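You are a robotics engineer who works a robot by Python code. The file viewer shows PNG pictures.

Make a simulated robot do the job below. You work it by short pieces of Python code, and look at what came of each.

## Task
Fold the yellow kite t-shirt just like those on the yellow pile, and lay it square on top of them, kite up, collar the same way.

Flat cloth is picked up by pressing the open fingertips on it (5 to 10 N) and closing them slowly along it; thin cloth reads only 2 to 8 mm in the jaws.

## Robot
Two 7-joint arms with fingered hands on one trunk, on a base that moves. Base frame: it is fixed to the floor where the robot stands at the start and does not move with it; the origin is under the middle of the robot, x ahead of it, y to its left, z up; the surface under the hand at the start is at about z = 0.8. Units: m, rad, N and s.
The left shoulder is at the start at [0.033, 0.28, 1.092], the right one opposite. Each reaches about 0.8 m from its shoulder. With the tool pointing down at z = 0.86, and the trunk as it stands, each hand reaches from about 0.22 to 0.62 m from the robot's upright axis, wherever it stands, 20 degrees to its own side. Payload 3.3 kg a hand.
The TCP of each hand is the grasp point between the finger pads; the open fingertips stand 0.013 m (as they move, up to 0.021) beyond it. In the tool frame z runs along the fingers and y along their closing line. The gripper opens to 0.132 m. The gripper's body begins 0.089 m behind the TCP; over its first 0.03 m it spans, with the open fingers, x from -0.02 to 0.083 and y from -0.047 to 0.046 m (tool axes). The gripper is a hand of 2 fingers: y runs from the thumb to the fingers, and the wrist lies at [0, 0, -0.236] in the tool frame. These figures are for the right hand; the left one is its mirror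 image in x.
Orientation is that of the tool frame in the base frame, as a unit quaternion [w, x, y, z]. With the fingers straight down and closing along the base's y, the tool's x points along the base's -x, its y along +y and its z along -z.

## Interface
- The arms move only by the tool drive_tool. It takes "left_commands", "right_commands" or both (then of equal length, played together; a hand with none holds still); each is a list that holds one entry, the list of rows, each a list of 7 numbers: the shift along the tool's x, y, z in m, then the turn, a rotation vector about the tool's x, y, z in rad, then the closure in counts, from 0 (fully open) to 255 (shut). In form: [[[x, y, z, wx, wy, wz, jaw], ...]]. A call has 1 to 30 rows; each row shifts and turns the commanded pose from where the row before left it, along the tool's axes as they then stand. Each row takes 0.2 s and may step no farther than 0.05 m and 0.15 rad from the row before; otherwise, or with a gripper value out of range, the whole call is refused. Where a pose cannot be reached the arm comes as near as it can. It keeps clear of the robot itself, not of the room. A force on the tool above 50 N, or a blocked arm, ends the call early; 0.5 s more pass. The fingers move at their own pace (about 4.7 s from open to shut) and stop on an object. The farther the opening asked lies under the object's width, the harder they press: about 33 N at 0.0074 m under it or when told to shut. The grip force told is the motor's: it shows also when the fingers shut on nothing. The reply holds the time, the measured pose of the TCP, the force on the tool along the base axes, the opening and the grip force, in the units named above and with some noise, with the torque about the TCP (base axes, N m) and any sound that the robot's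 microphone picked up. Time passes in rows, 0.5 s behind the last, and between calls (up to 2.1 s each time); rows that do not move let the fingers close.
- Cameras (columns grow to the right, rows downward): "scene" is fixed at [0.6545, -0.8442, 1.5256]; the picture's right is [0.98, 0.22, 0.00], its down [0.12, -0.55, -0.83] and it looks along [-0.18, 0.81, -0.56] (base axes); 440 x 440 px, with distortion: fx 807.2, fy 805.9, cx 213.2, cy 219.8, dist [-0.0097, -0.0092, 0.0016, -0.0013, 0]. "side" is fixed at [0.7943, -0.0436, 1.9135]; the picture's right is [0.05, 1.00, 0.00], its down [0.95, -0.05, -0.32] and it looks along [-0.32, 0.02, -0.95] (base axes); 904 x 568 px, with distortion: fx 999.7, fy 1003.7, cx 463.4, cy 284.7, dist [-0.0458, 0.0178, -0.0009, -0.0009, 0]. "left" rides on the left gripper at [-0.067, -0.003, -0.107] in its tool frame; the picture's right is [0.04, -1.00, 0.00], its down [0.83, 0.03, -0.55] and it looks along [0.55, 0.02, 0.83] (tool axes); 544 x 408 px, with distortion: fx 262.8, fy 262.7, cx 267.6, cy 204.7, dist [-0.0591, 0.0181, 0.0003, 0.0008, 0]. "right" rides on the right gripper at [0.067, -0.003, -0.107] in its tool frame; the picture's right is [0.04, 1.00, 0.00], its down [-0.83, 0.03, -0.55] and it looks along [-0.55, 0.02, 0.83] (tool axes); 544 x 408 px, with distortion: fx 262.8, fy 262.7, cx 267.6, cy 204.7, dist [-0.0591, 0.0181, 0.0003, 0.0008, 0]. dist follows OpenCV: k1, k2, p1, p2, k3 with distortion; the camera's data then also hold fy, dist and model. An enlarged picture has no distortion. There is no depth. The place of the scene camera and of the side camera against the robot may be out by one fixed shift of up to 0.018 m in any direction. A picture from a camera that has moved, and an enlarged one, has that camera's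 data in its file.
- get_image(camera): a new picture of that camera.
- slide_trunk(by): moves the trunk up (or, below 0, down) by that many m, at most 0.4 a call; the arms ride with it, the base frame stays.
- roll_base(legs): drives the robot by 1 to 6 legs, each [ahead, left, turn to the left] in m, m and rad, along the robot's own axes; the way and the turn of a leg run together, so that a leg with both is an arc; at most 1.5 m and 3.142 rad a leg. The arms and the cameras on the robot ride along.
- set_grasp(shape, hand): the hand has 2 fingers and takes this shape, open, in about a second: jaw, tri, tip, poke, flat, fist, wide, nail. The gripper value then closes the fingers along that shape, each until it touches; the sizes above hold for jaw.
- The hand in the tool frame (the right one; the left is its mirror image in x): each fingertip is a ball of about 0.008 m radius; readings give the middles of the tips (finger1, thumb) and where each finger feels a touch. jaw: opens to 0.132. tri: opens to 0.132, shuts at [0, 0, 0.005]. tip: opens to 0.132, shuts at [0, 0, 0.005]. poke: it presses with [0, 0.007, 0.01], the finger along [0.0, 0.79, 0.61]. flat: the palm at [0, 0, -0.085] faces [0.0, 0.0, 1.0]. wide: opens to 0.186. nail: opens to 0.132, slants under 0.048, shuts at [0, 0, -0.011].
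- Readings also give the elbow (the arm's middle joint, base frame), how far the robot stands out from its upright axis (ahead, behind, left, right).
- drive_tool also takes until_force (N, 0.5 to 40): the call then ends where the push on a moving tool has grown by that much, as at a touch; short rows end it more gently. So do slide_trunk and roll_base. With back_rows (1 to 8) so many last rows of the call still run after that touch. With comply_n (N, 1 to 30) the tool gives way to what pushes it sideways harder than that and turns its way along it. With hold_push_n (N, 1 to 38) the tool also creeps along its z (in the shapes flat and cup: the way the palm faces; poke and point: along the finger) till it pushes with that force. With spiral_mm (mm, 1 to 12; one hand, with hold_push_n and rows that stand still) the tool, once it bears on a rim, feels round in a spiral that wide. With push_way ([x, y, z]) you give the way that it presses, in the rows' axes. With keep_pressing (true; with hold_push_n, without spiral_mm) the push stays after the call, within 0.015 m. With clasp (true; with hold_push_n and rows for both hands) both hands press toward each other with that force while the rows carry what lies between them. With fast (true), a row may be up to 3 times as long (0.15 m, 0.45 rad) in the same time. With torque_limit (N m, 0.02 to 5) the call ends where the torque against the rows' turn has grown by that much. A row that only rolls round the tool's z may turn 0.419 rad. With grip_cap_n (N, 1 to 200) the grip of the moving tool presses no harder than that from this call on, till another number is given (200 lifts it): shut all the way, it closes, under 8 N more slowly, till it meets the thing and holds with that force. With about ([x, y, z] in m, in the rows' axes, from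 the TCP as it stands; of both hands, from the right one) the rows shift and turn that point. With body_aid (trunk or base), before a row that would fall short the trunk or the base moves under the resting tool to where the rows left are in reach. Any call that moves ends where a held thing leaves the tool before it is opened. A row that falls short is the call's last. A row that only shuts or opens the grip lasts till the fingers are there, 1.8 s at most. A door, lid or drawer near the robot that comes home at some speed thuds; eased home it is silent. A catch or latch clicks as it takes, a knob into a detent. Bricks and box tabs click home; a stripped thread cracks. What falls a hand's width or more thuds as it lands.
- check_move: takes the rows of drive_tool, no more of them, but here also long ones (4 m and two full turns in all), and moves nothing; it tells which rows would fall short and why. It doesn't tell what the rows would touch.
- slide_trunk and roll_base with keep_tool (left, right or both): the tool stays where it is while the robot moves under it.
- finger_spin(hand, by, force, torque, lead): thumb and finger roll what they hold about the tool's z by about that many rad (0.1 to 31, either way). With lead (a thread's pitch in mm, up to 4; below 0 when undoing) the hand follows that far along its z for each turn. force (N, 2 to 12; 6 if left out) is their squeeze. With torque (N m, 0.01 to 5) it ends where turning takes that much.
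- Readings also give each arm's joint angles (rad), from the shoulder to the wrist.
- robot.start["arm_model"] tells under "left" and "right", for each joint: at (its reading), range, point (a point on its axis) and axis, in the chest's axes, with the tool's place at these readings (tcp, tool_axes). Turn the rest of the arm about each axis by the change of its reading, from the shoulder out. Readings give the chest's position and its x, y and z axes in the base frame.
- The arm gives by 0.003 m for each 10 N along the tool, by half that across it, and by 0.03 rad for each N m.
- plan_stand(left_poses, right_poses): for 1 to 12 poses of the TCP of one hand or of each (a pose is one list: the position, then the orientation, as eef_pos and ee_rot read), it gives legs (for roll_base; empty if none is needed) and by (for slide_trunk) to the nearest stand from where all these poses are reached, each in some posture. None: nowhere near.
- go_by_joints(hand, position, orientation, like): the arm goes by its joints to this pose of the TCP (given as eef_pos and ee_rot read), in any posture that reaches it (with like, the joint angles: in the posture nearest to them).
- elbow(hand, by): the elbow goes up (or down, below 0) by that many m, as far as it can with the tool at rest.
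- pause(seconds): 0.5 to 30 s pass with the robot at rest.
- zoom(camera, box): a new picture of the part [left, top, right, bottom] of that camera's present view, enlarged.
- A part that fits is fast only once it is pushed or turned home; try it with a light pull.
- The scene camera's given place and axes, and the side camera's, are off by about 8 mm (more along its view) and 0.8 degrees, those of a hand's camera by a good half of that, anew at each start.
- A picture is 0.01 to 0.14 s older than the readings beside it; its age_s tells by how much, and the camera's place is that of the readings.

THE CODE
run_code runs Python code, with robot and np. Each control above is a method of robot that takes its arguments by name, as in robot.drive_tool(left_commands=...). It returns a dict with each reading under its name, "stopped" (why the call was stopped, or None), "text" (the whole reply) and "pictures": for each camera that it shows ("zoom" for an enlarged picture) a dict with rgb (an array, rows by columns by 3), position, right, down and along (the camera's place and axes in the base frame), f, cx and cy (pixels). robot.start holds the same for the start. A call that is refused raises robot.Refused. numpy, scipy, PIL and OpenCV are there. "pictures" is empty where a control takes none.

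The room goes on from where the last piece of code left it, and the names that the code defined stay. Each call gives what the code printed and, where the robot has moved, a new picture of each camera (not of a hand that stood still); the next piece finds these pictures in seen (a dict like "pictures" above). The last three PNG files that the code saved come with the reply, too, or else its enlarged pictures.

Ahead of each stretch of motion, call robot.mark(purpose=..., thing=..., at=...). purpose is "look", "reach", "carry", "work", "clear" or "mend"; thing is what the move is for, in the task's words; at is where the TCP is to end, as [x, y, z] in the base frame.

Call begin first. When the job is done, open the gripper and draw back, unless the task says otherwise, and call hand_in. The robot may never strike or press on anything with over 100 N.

Request:
begin()

```text
The code runs in /workdir/runs/start0.
time_s: 0.0
left_eef_pos: [0.3911, 0.1212, 1.0306]
left_ee_rot: [-0.001, -0.001, 1.0, 0.001]
left_contact_force: [0.0, 0.0, 0.0]
left_moment: [0.0, 0.0, 0.0]
left_finger_gap: 0.132
left_gripper_force: 0.0
left_shape: jaw
left_fingertips: [[-0.0001, 0.0743, 0.0048], [-0.0007, -0.074, 0.0047]]
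left_joint angles: [2.588, 0.049, -2.122, 1.475, -1.218, 0.99, -1.81]
left_elbow: [0.214, 0.27, 1.322]
right_eef_pos: [0.3721, -0.1702, 1.0264]
right_ee_rot: [-0.001, -0.001, 1.0, 0.0]
right_contact_force: [0.0, 0.0, 0.0]
right_moment: [0.0, 0.0, 0.0]
right_finger_gap: 0.132
right_gripper_force: 0.0
right_shape: jaw
right_fingertips: [[0.0, 0.0737, 0.0045], [-0.0004, -0.0741, 0.0046]]
right_joint angles: [2.628, 0.232, -2.107, 1.689, -1.222, 0.92, 1.351]
right_elbow: [0.203, -0.324, 1.326]
trunk travel left (down, up): [-0.374, 0.386]
robot x, y, heading: [0.0007, 0.0006, 0.005]
stands out: [0.48, 0.28, 0.34, 0.39]
chest position: [0.0175, -0.0003, 1.0925]
chest axes: [[0.9977, 0.0, -0.0674], [0.0, 1.0, 0.0003], [0.0674, -0.0003, 0.9977]]
at 0 s; pictures: scene, right, left, side
```

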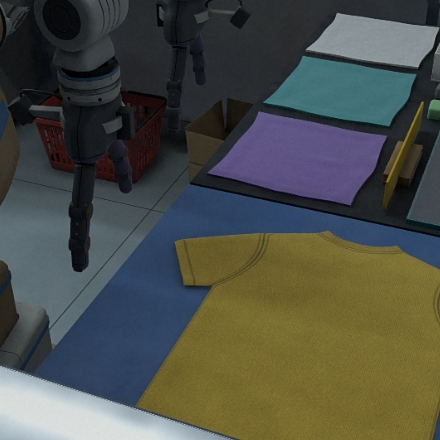

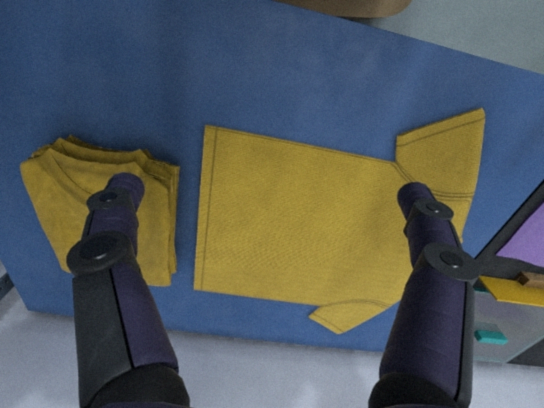

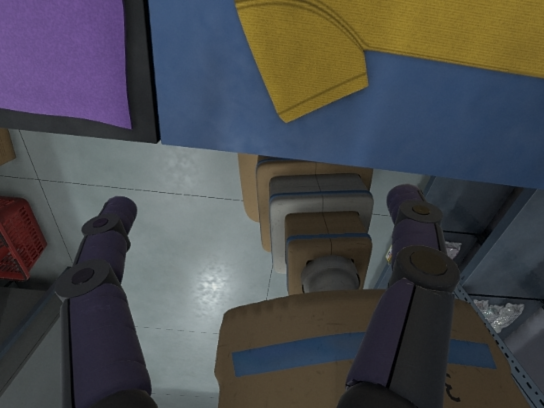

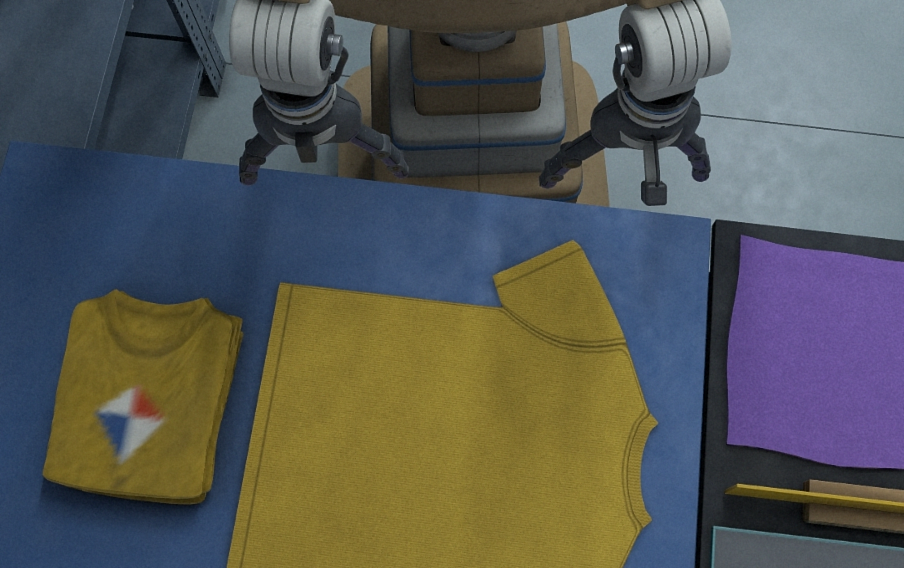

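```python
from PIL import Image
import cv2
print(robot.start.keys())
for k,v in robot.start['pictures'].items():
    print(k,{a:(b if a!='rgb' else b.shape) for a,b in v.items()})
print(robot.start['arm_model'])
r=robot.zoom(camera='side',box=[20,270,280,530]); Image.fromarray(r['pictures']['zoom']['rgb']).save('z1.png'); print(r['text'])
r=robot.zoom(camera='right',box=[0,110,200,310]); Image.fromarray(r['pictures']['zoom']['rgb']).save('z2.png')
r=robot.zoom(camera='right',box=[170,80,520,360]); Image.fromarray(r['pictures']['zoom']['rgb']).save('z3.png')
```

```text
dict_keys(['stopped', 'text', 'time_s', 'left_eef_pos', 'left_ee_rot', 'left_contact_force', 'left_moment', 'left_finger_gap', 'left_gripper_force', 'left_shape', 'left_fingertips', 'left_joint angles', 'left_elbow', 'right_eef_pos', 'right_ee_rot', 'right_contact_force', 'right_moment', 'right_finger_gap', 'right_gripper_force', 'right_shape', 'right_fingertips', 'right_joint angles', 'right_elbow', 'trunk travel left (down, up)', 'robot x, y, heading', 'stands out', 'chest position', 'chest axes', 'pictures', 'arm_model'])
scene {'position': array([ 0.6545, -0.8442,  1.5256]), 'right': array([0.9758, 0.2186, 0.    ]), 'down': array([ 0.1234, -0.5506, -0.8256]), 'along': array([-0.1805,  0.8056, -0.5642]), 'f': 807.2, 'cx': 213.2, 'cy': 219.8, 'fy': 805.9, 'dist': array([-0.0097, -0.0092,  0.0016, -0.0013,  0.    ]), 'model': 'radial', 'age_s': 0.096, 'rgb': (440, 440, 3)}
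right {'position': array([ 0.3057, -0.1726,  1.1346]), 'right': array([-4.43e-02,  9.99e-01, -7.00e-04]), 'down': array([0.8338, 0.0374, 0.5508]), 'along': array([ 0.5503,  0.0238, -0.8346]), 'f': 262.8, 'cx': 267.6, 'cy': 204.7, 'fy': 262.7, 'dist': array([-0.0591,  0.0181,  0.0003,  0.0008,  0.    ]), 'model': 'radial', 'age_s': 0.056, 'rgb': (408, 544, 3)}
left {'position': array([0.4587, 0.1188, 1.1379]), 'right': array([-0.0388, -0.9992, -0.0012]), 'down': array([-0.8313,  0.0316,  0.555 ]), 'along': array([-0.5545,  0.0224, -0.8319]), 'f': 262.8, 'cx': 267.6, 'cy': 204.7, 'fy': 262.7, 'dist': array([-0.0591,  0.0181,  0.0003,  0.0008,  0.    ]), 'model': 'radial', 'age_s': 0.052, 'rgb': (408, 544, 3)}
side {'position': array([ 0.7943, -0.0436,  1.9135]), 'right': array([0.0481, 0.9988, 0.    ]), 'down': array([ 0.9453, -0.0455, -0.323 ]), 'along': array([-0.3226,  0.0155, -0.9464]), 'f': 999.7, 'cx': 463.4, 'cy': 284.7, 'fy': 1003.7, 'dist': array([-0.0458,  0.0178, -0.0009, -0.0009,  0.    ]), 'model': 'radial', 'age_s': 0.085, 'rgb': (568, 904, 3)}
{'left': {'at': [2.58867, 0.04817, -2.12215, 1.4748, -1.21754, 0.98943, -1.81008], 'range': [[-1.15192, 2.96706], [-0.40143, 2.56563], [-2.56563, 2.56563], [0.03491, 2.51327], [-1.46608, 1.46608], [-2.00713, 2.00713], [-3.00197, 3.00197]], 'point': [[0.0159, 0.2145, 0.0007], [0.0159, 0.2806, 0.0007], [0.0615, 0.2848, 0.0751], [0.181, 0.2706, 0.242], [0.2966, 0.1075, 0.2359], [0.3566, 0.1216, 0.2011], [0.3604, 0.1216, 0.1462]], 'axis': [[0.0, -1.0, 0.0003], [-0.8529, 0.0002, 0.522], [-0.5214, -0.0485, -0.8519], [0.7134, 0.5231, -0.4663], [-0.4741, -0.1298, -0.8708], [-0.2374, 0.9713, -0.0155], [-0.0694, -0.001, 0.9976]], 'slides': [False, False, False, False, False, False, False], 'tcp': [0.373, 0.1218, -0.0347], 'tool_axes':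 [[-0.9976, -0.001, -0.0694], [-0.0011, 1.0, 0.001], [0.0694, 0.001, -0.9976]]}, 'right': {'at': [2.62812, 0.23248, -2.10644, 1.68896, -1.22103, 0.91961, 1.35088], 'range': [[-1.15192, 2.96706], [-0.40143, 2.56563], [-2.56563, 2.56563], [0.03491, 2.51327], [-1.46608, 1.46608], [-2.00713, 2.00713], [-3.00197, 3.00197]], 'point': [[0.0159, -0.2138, 0.0008], [0.0159, -0.2799, 0.0008], [0.0574, -0.3, 0.0751], [0.1695, -0.3232, 0.246], [0.2802, -0.157, 0.2348], [0.338, -0.1692, 0.1958], [0.3418, -0.1693, 0.141]], 'axis': [[0.0, -1.0, 0.0003], [0.8728, -0.0002, -0.488], [0.4749, -0.2302, 0.8494], [-0.6932, 0.4968, 0.5222], [0.5355, -0.1299, 0.8345], [0.2156, 0.9764, 0.0137], [0.0691, -0.0013, -0.9976]], 'slides': [False, False, False, False, False, False, False], 'tcp': [0.3543, -0.1695, -0.04], 'tool_axes': [[-0.9976, -0.0022, -0.0691], [-0.0021, 1.0, -0.0014], [0.0691, -0.0013, -0.9976]]}}
2.18 times; it has an f, cx and cy of its own
at 0 s; pictures: z1.png, z2.png, z3.png
```

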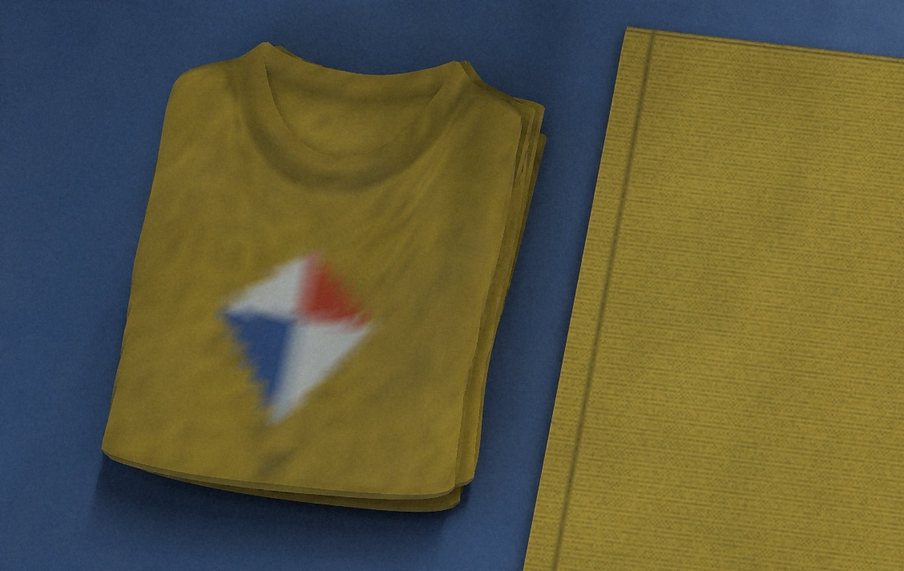

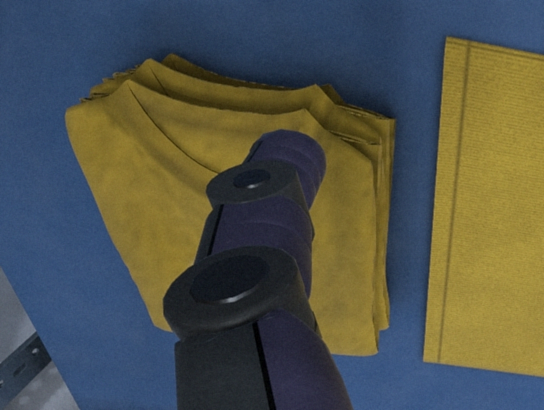

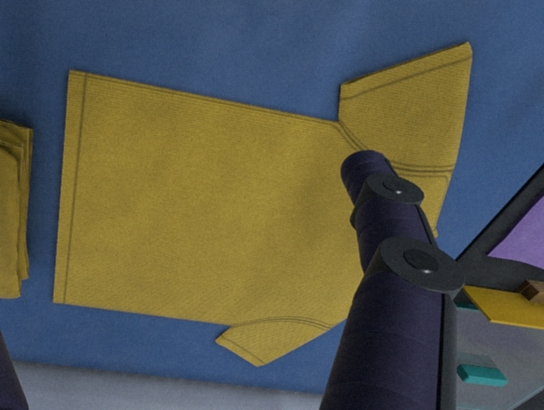

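```python
def ray(c,u,v):
    fy=c.get('fy',c['f'])
    K=np.array([[c['f'],0,c['cx']],[0,fy,c['cy']],[0,0,1.]])
    d=c.get('dist',None)
    if d is None: x,y=(u-c['cx'])/c['f'],(v-c['cy'])/fy
    else: x,y=cv2.undistortPoints(np.array([[[u,v]]],float),K,np.array(d,float))[0,0]
    r=np.array(c['along'])+x*np.array(c['right'])+y*np.array(c['down'])
    return np.array(c['position']),r/np.linalg.norm(r)
def onz(c,u,v,z):
    p,r=ray(c,u,v); return p+r*(z-p[2])/r[2]
def tri(obs):
    A=np.zeros((3,3));b=np.zeros(3);R=[]
    for c,u,v in obs:
        p,r=ray(c,u,v);M=np.eye(3)-np.outer(r,r);A+=M;b+=M@p;R.append((p,M))
    x=np.linalg.solve(A,b)
    return x,[round(float(np.linalg.norm(M@(x-p))),4) for p,M in R]
def proj(c,P):
    P=np.atleast_2d(np.array(P,float))-np.array(c['position'])
    Q=np.stack([P@c['right'],P@c['down'],P@c['along']],1)
    fy=c.get('fy',c['f'])
    K=np.array([[c['f'],0,c['cx']],[0,fy,c['cy']],[0,0,1.]])
    d=c.get('dist',None)
    return cv2.projectPoints(Q,np.zeros(3),np.zeros(3),K,np.zeros(5) if d is None else np.array(d,float))[0][:,0]
np.set_printoptions(precision=4,suppress=True,linewidth=150)
S=robot.start['pictures']
sd,sc,R_,L_=S['side'],S['scene'],S['right'],S['left']
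print('hem near',tri([(sd,280,283),(R_,205.5,124.5)]))
print('sleeve near outer',tri([(sd,575,240),(R_,484,108),(L_,286,123),(sc,175,241)]))
print('sleeve near inner',tri([(sd,492.5,277),(R_,397,135),(L_,368,87),(sc,184,286)]))
print('armpit',tri([(sd,501,307),(R_,396,161),(L_,365,49),(sc,212,286)]))
print('collar near',tri([(sd,658,424),(sc,328,231)]))
print('collar far',tri([(sd,652,520),(sc,397,246)]))
print('pile collar',tri([(sd,116,290),(R_,49,145)]),tri([(sd,207,298),(R_,135,161)]))
def ortho(c,z,x0,x1,y0,y1,res=0.001):
    xs=np.arange(x0,x1,res);ys=np.arange(y0,y1,res)
    X,Y=np.meshgrid(xs,ys,indexing='ij')
    P=np.stack([X.ravel(),Y.ravel(),np.full(X.size,z)],1)
    Pc=P-np.array(c['position']);w=Pc@c['along'];x=(Pc@c['right'])/w;y=(Pc@c['down'])/w
    d=c.get('dist',None)
    r2=x*x+y*y
    if d is not None:
        k1,k2,p1,p2,k3=d;f=1+k1*r2+k2*r2*r2
        x,y=x*f+2*p1*x*y+p2*(r2+2*x*x),y*f+p1*(r2+2*y*y)+2*p2*x*y
    u=x*c['f']+c['cx'];v=y*c.get('fy',c['f'])+c['cy']
    u[(w<=0)|(r2>2.2)]=-10
    im=cv2.remap(c['rgb'],u.reshape(X.shape).astype(np.float32),v.reshape(X.shape).astype(np.float32),cv2.INTER_LINEAR)
    return im
def grid(im,x0,y0,res=0.001,step=0.05):
    im=im.copy();H,W=im.shape[:2]
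    ov=im.copy()
    for x in np.arange(np.ceil(x0/step)*step,x0+H*res,step):
        r=int(round((x-x0)/res));cv2.line(ov,(0,r),(W,r),(255,255,255),1)
    for y in np.arange(np.ceil(y0/step)*step,y0+W*res,step):
        q=int(round((y-y0)/res));cv2.line(ov,(q,0),(q,H),(255,255,255),1)
    im=cv2.addWeighted(im,0.8,ov,0.2,0)
    for x in np.arange(np.ceil(x0/step)*step,x0+H*res,step):
        r=int(round((x-x0)/res));cv2.putText(im,'%.2f'%x,(0,r),0,0.35,(255,255,255),1)
    for y in np.arange(np.ceil(y0/step)*step,y0+W*res,step):
        q=int(round((y-y0)/res));cv2.putText(im,'%.2f'%y,(q-14,10),0,0.35,(255,255,255),1)
    return im
for n,c in (('side',sd),('right',R_),('scene',sc)):
    Image.fromarray(grid(ortho(c,0.8,0.25,1.0,-0.65,0.35),0.25,-0.65)).save('o_%s.png'%n)
```

```text
hem near (array([ 0.4046, -0.243 ,  0.8079]), [0.0031, 0.0031])
sleeve near outer (array([0.37  , 0.1043, 0.8095]), [0.0051, 0.0075, 0.009, 0.0126])
sleeve near inner (array([0.4099, 0.0056, 0.8074]), [0.0034, 0.0069, 0.0091, 0.012])
armpit (array([0.4477, 0.0147, 0.806 ]), [0.0026, 0.0063, 0.0075, 0.0125])
collar near (array([0.5992, 0.182 , 0.8146]), [0.0061, 0.0061])
collar far (array([0.7034, 0.1639, 0.8156]), [0.0065, 0.0065])
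pile collar (array([ 0.4199, -0.4173,  0.8546]), [0.0016, 0.0016]) (array([ 0.4349, -0.3159,  0.8585]), [0.004, 0.004])
at 0 s; pictures: o_side.png, o_right.png, o_scene.png
```

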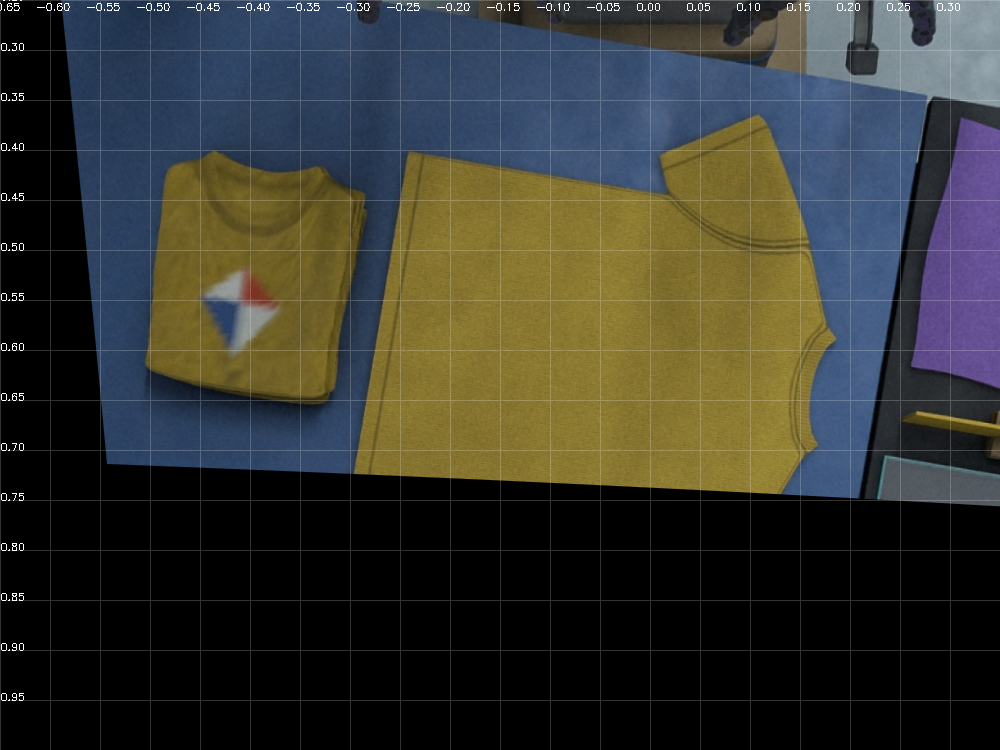

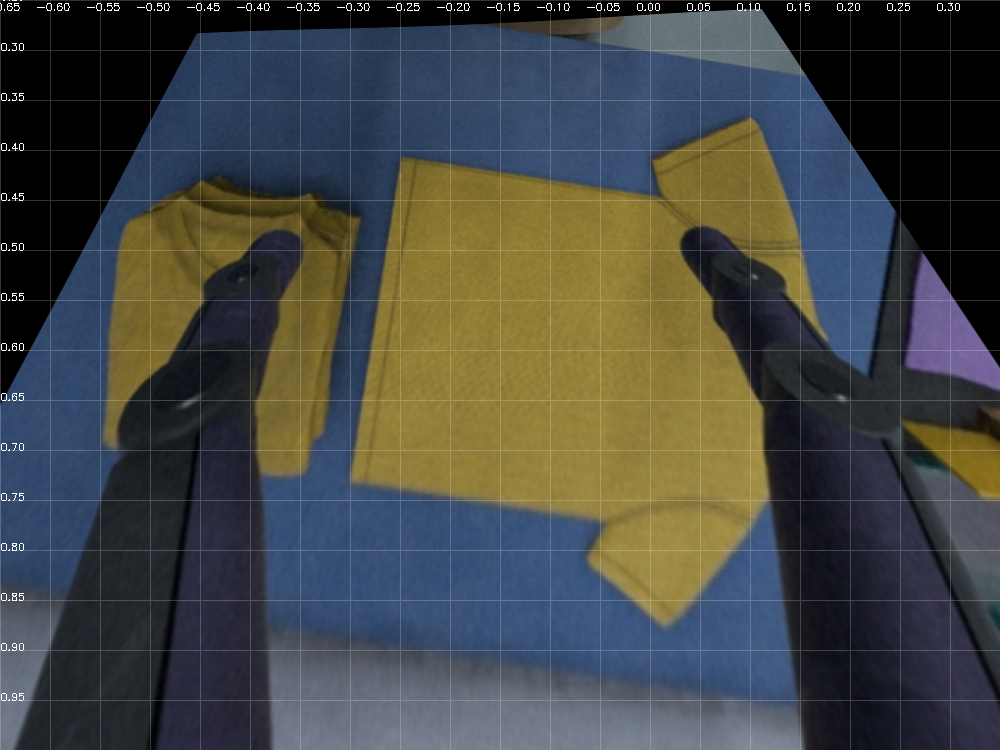

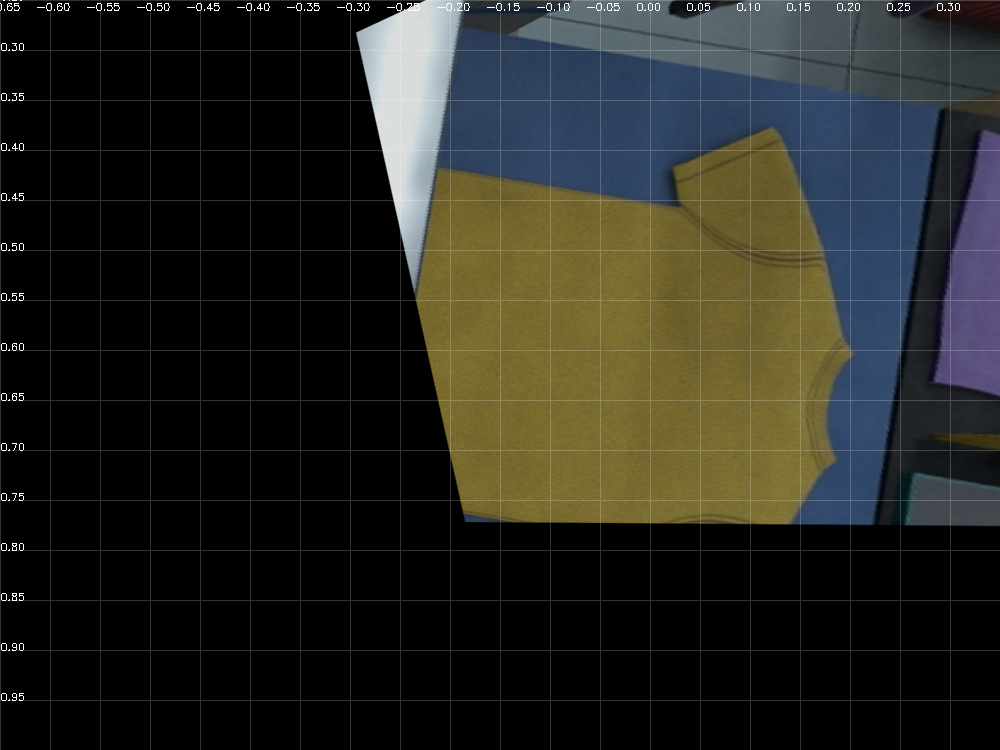

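```python
r=robot.zoom(camera='right',box=[15,120,105,188]); Image.fromarray(r['pictures']['zoom']['rgb']).resize((1088,816),Image.LANCZOS).save('z1.png'); print(r['text'])
r=robot.zoom(camera='right',box=[110,135,200,203]); Image.fromarray(r['pictures']['zoom']['rgb']).resize((1088,816),Image.LANCZOS).save('z2.png')
r=robot.zoom(camera='side',box=[140,280,290,375]); a=r['pictures']['zoom']['rgb']
r=robot.zoom(camera='side',box=[110,425,260,520]); b=r['pictures']['zoom']['rgb']
Image.fromarray(np.clip(np.vstack([a,b]).astype(float)*1.5,0,255).astype(np.uint8)).save('z3.png')
```

```text
5.52 times; it has an f, cx and cy of its own
at 0 s; pictures: z1.png, z2.png, z3.png
```

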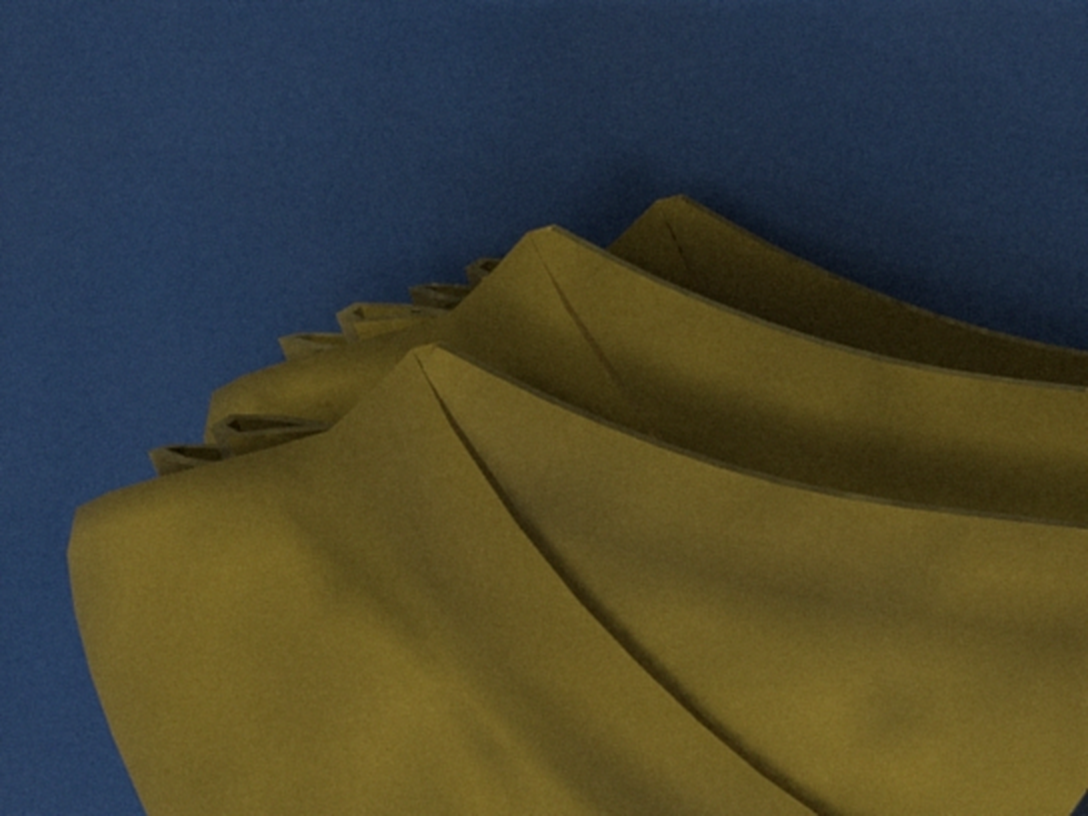

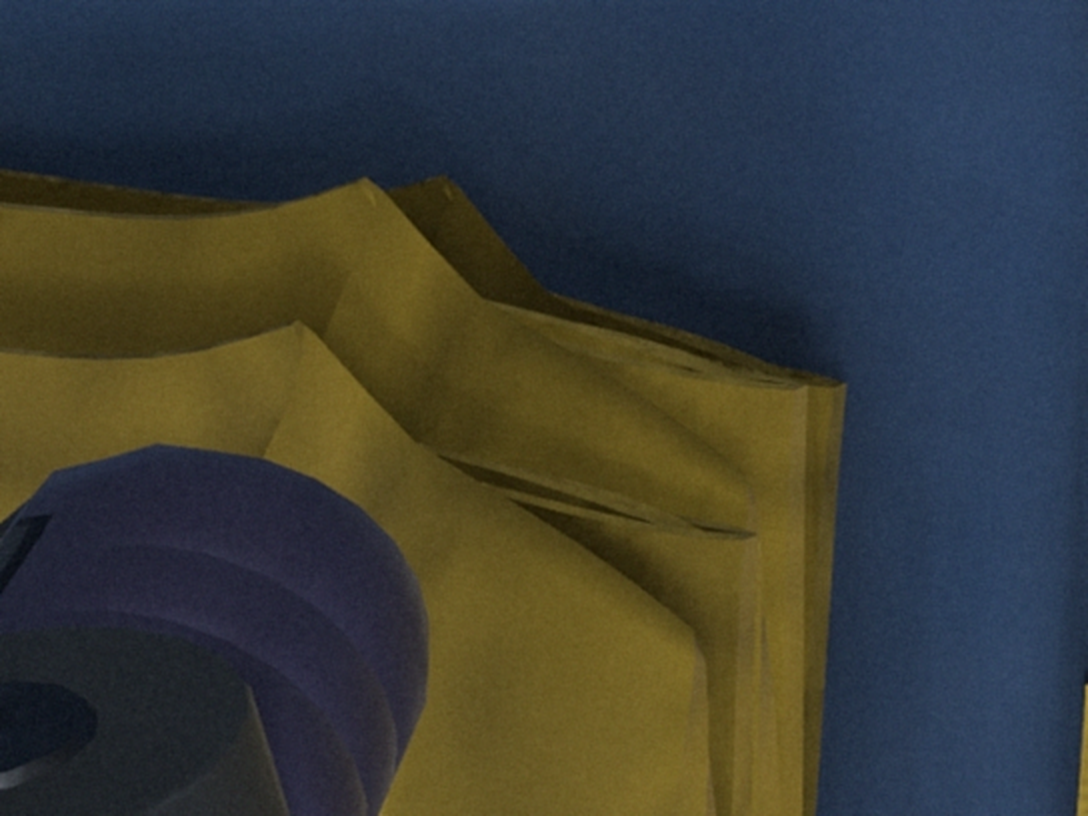

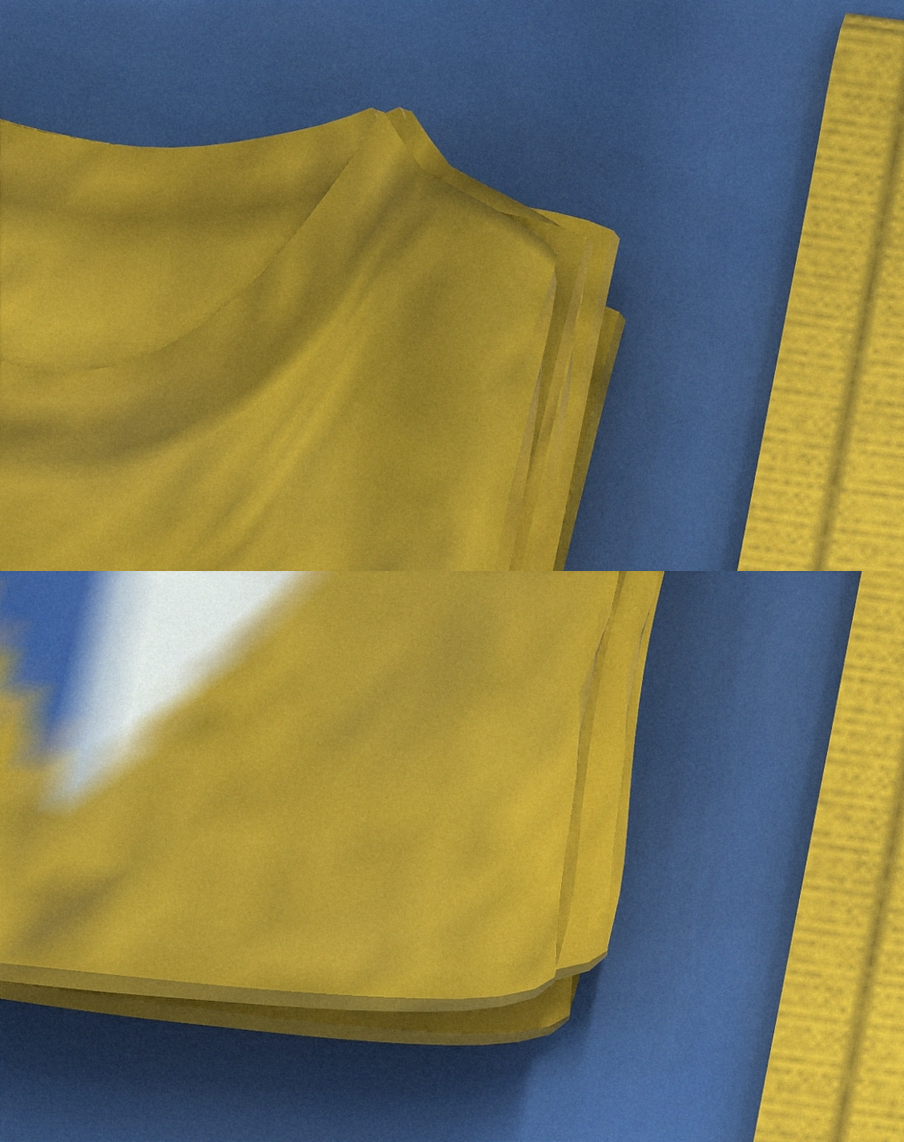

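```python
r=robot.zoom(camera='side',box=[310,0,650,230]); zs=r['pictures']['zoom'];Image.fromarray(zs['rgb']).save('z1.png')
r=robot.zoom(camera='left',box=[190,130,430,310]); zl=r['pictures']['zoom'];Image.fromarray(zl['rgb']).resize((1088,816),Image.LANCZOS).save('z2.png')
r=robot.zoom(camera='scene',box=[0,120,300,420]); zc=r['pictures']['zoom'];Image.fromarray(np.clip(zc['rgb']*1.8,0,255).astype(np.uint8)).resize((880,880),Image.LANCZOS).save('z3.png')
q=[0,0,1,0]
print(robot.plan_stand(left_poses=[[0.83,0.0,0.81]+q],right_poses=[[0.71,-0.27,0.81]+q])['text'])
print(robot.plan_stand(left_poses=[[0.83,0.0,0.81]+q,[0.39,0.06,0.81]+q],right_poses=[[0.71,-0.27,0.81]+q,[0.42,-0.23,0.81]+q])['text'])
print(robot.plan_stand(left_poses=[[0.76,0.08,0.81]+q],right_poses=[[0.71,-0.27,0.81]+q])['text'])
for z in (0.1,0.2,0.3): print(z,onz(R_,410,5,z),onz(R_,370,17,z))
```

```text
legs: None
by: None
legs: None
by: None
legs: [[0.225, 0.0, 0.0], [0.0, 0.0, -0.262]]
by: 0.0
0.1 [0.1961 0.2807 0.1   ] [0.2361 0.1589 0.1   ]
0.2 [0.2067 0.2369 0.2   ] [0.2429 0.1269 0.2   ]
0.3 [0.2173 0.1931 0.3   ] [0.2496 0.0949 0.3   ]
at 0 s; pictures: scene, side, z1.png, z2.png, z3.png
```

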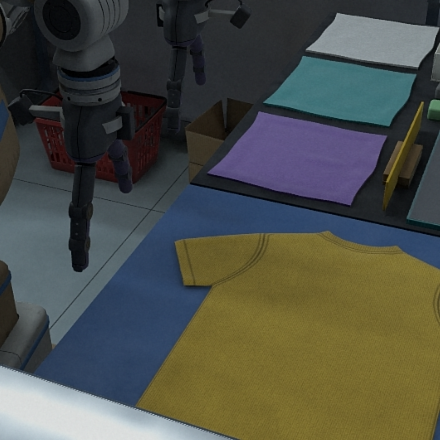

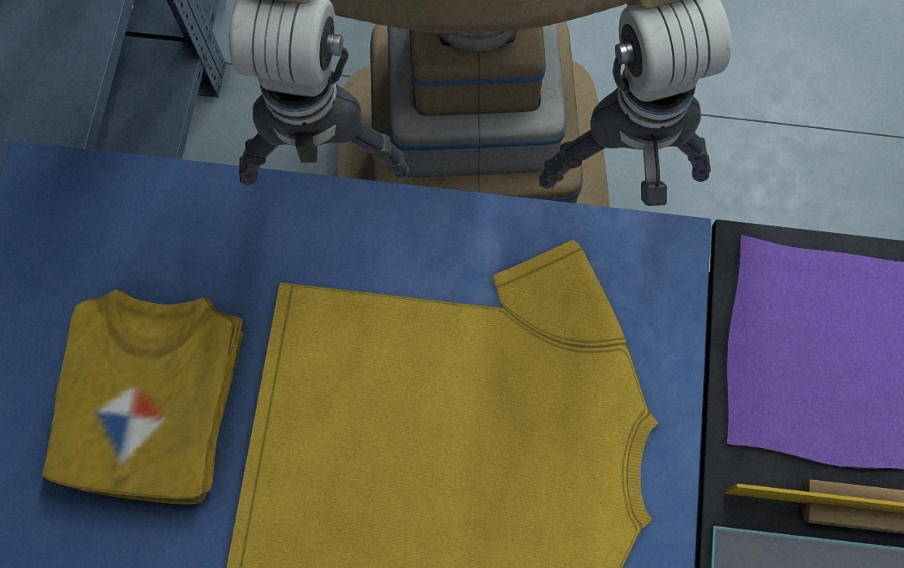

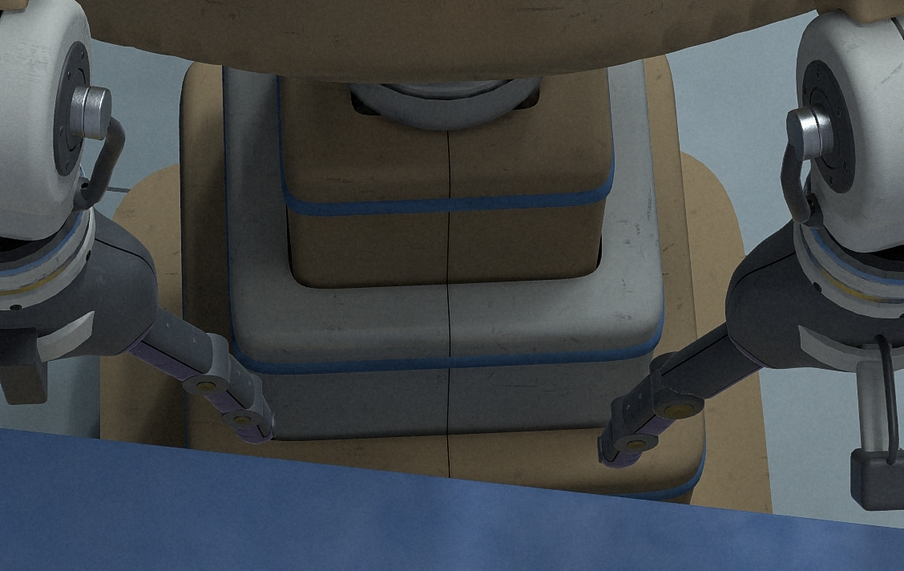

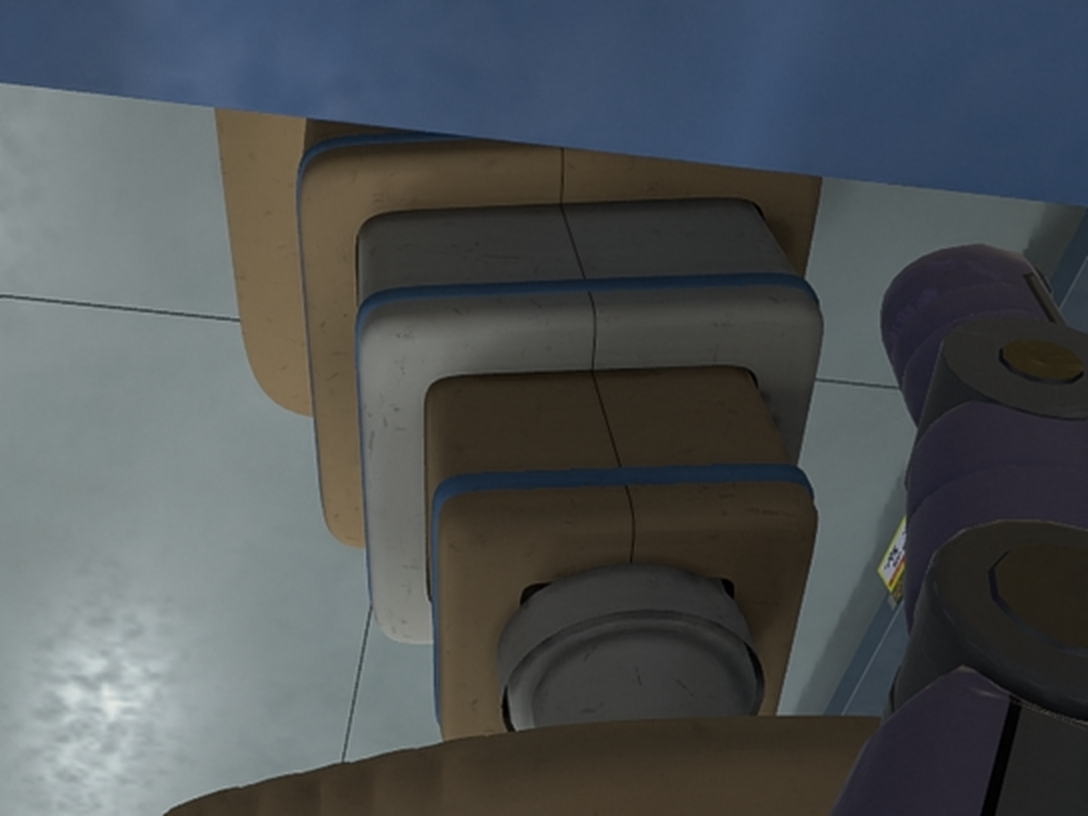

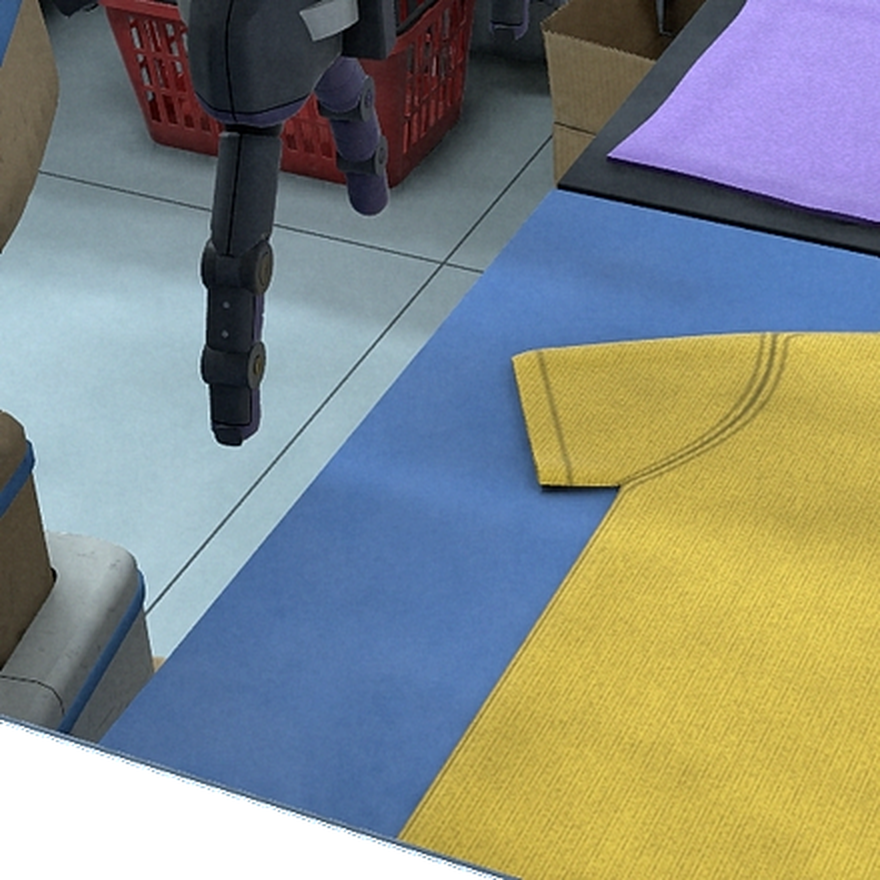

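```python
for nm,a,b in (('tan top band',(448,205),(624,476)),('gray top/tan base',(448,286),(594,371)),('gray band',(450,362),(588,286)),('gray base',(450,434),(563,204))):
    print(nm,tri([(zs,*a),(zl,b[0]/2-0.25,b[1]/2-0.25)]))
p,r_=ray(sd,480,31)
for z in (0.85,0.9,1.0,1.1): print('chest silhouette',p+r_*(z-p[2])/r_[2])
for v in (130,160,180,200):
    p,r_=ray(sc,{130:18,160:17,180:12,200:4}[v],v); print('scene chest',p+r_*(0-p[1])/r_[1])
print('edge',[onz(sd,u,v,0.803) for u,v in ((10,143),(400,184),(710,219))])
from scipy.spatial.transform import Rotation as Rot
from scipy.optimize import least_squares
AM=robot.start['arm_model']
def fk(h,q):
    m=AM[h];Rr=np.eye(3);t=np.zeros(3);pts=[]
    for i in range(7):
        a=np.array(m['axis'][i]);a=a/np.linalg.norm(a);p=np.array(m['point'][i])
        pts.append(Rr@p+t)
        Ri=Rot.from_rotvec(a*(q[i]-m['at'][i])).as_matrix()
        t=Rr@(p-Ri@p)+t;Rr=Rr@Ri
    return Rr@np.array(m['tcp'])+t,Rr@np.array(m['tool_axes']).T,pts
for h in ('left','right'):
    P=np.array(AM[h]['point']);print(h,np.linalg.norm(np.diff(P,axis=0),axis=1))
    print(np.linalg.norm(fk(h,[1.5,0,0,0.035,0,0,0])[2][5]-P[1]))
def Rq(q): return Rot.from_quat([q[1],q[2],q[3],q[0]]).as_matrix()
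def qR(R):
    q=Rot.from_matrix(R).as_quat();return [float(q[3]),float(q[0]),float(q[1]),float(q[2])]
def rowsto(p,R,p2,R2,jaw):
    return list(map(float,R.T@(np.array(p2)-p)))+list(map(float,Rot.from_matrix(R.T@R2).as_rotvec()))+[jaw]
st=robot.start
pl,Rl=np.array(st['left_eef_pos']),Rq(st['left_ee_rot'])
D=np.diag([-1.,1,-1])
for tilt in (0,0.4,0.7):
    R2=Rot.from_rotvec([0,-tilt,0]).as_matrix()@D
    print(tilt,robot.check_move(left_commands=[[rowsto(pl,Rl,[0.83,0.1,0.81],R2,0)]])['text'])
```

```text
tan top band (array([0.1085, 0.009 , 0.7331]), [0.0015, 0.0015])
gray top/tan base (array([0.1181, 0.0103, 0.6622]), [0.0002, 0.0002])
gray band (array([0.1502, 0.0104, 0.6322]), [0.0004, 0.0004])
gray base (array([0.1573, 0.0114, 0.553 ]), [0.0015, 0.0015])
chest silhouette [0.1039 0.0102 0.85  ]
chest silhouette [0.1364 0.0076 0.9   ]
chest silhouette [0.2013 0.0026 1.    ]
chest silhouette [ 0.2662 -0.0025  1.1   ]
scene chest [0.2084 0.     1.0361]
scene chest [ 0.2003 -0.      0.9906]
scene chest [0.1884 0.     0.958 ]
scene chest [0.1714 0.     0.9235]
edge [array([ 0.2036, -0.5797,  0.803 ]), array([ 0.2834, -0.0962,  0.803 ]), array([0.3469, 0.2753, 0.803 ])]
left [0.0661 0.0874 0.2058 0.2    0.0708 0.055 ]
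0.5608619071217347
right [0.0661 0.0874 0.2057 0.2    0.0708 0.0549]
0.5608470386996102
0 left hand would fall short: row 1 (row 1: joint 3 at its end (1 is at the shoulder); short by 0.377 m and 0.0 rad; no clear posture reaches the last pose from here; it does with the base 0.45 m ahead and 0.0 to the left; with body_aid the robot looks for a place from which the rows are in reach)
left fingertips at the last pose, as now bent (base frame): [[0.829, 0.174, 0.807], [0.829, 0.025, 0.807]]
0.4 left hand would fall short: row 1 (row 1: joint 3 at its end (1 is at the shoulder); short by 0.318 m and 0.262 rad; no clear posture reaches the last pose from here; it does with the base 0.2 m ahead and 0.0 to the left and the trunk moved by -0.15; with body_aid the robot looks for a place from which the rows are in reach)
left fingertips at the last pose, as now bent (base frame): [[0.831, 0.174, 0.807], [0.831, 0.025, 0.807]]
0.7 left hand would fall short: row 1 (row 1: joint 3 at its end (1 is at the shoulder); short by 0.234 m and 0.332 rad; no clear posture reaches the last pose from here; it does with the base 0.2 m ahead and 0.0 to the left; with body_aid the robot looks for a place from which the rows are in reach)
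left fingertips at the last pose, as now bent (base frame): [[0.832, 0.174, 0.808], [0.832, 0.025, 0.808]]
at 0 s; pictures: scene, side
```

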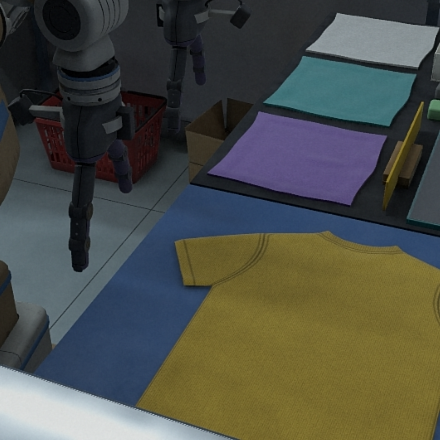

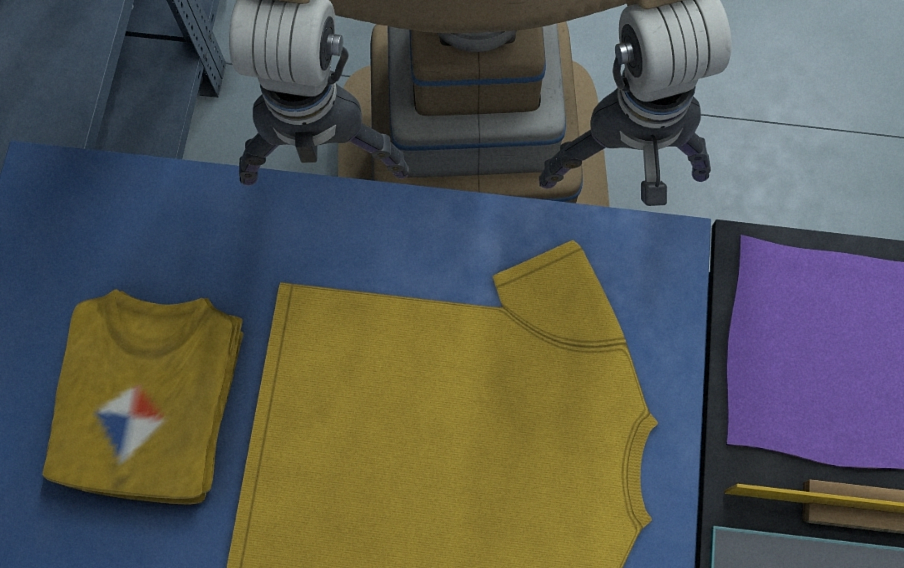

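```python
r=robot.zoom(camera='scene',box=[165,220,245,300]); a=r['pictures']['zoom']['rgb']
r=robot.zoom(camera='scene',box=[320,205,405,290]); b=r['pictures']['zoom']['rgb']
Image.fromarray(np.clip(np.hstack([a,b])*1.6,0,255).astype(np.uint8)).resize((1500,750),Image.LANCZOS).save('z1.png')
r=robot.zoom(camera='side',box=[560,400,740,540]); Image.fromarray(r['pictures']['zoom']['rgb']).save('z2.png')
r=robot.zoom(camera='left',box=[265,35,385,130]); Image.fromarray(r['pictures']['zoom']['rgb']).resize((1088,816),Image.LANCZOS).save('z3.png')
```

```text
at 0 s; pictures: z1.png, z2.png, z3.png
```

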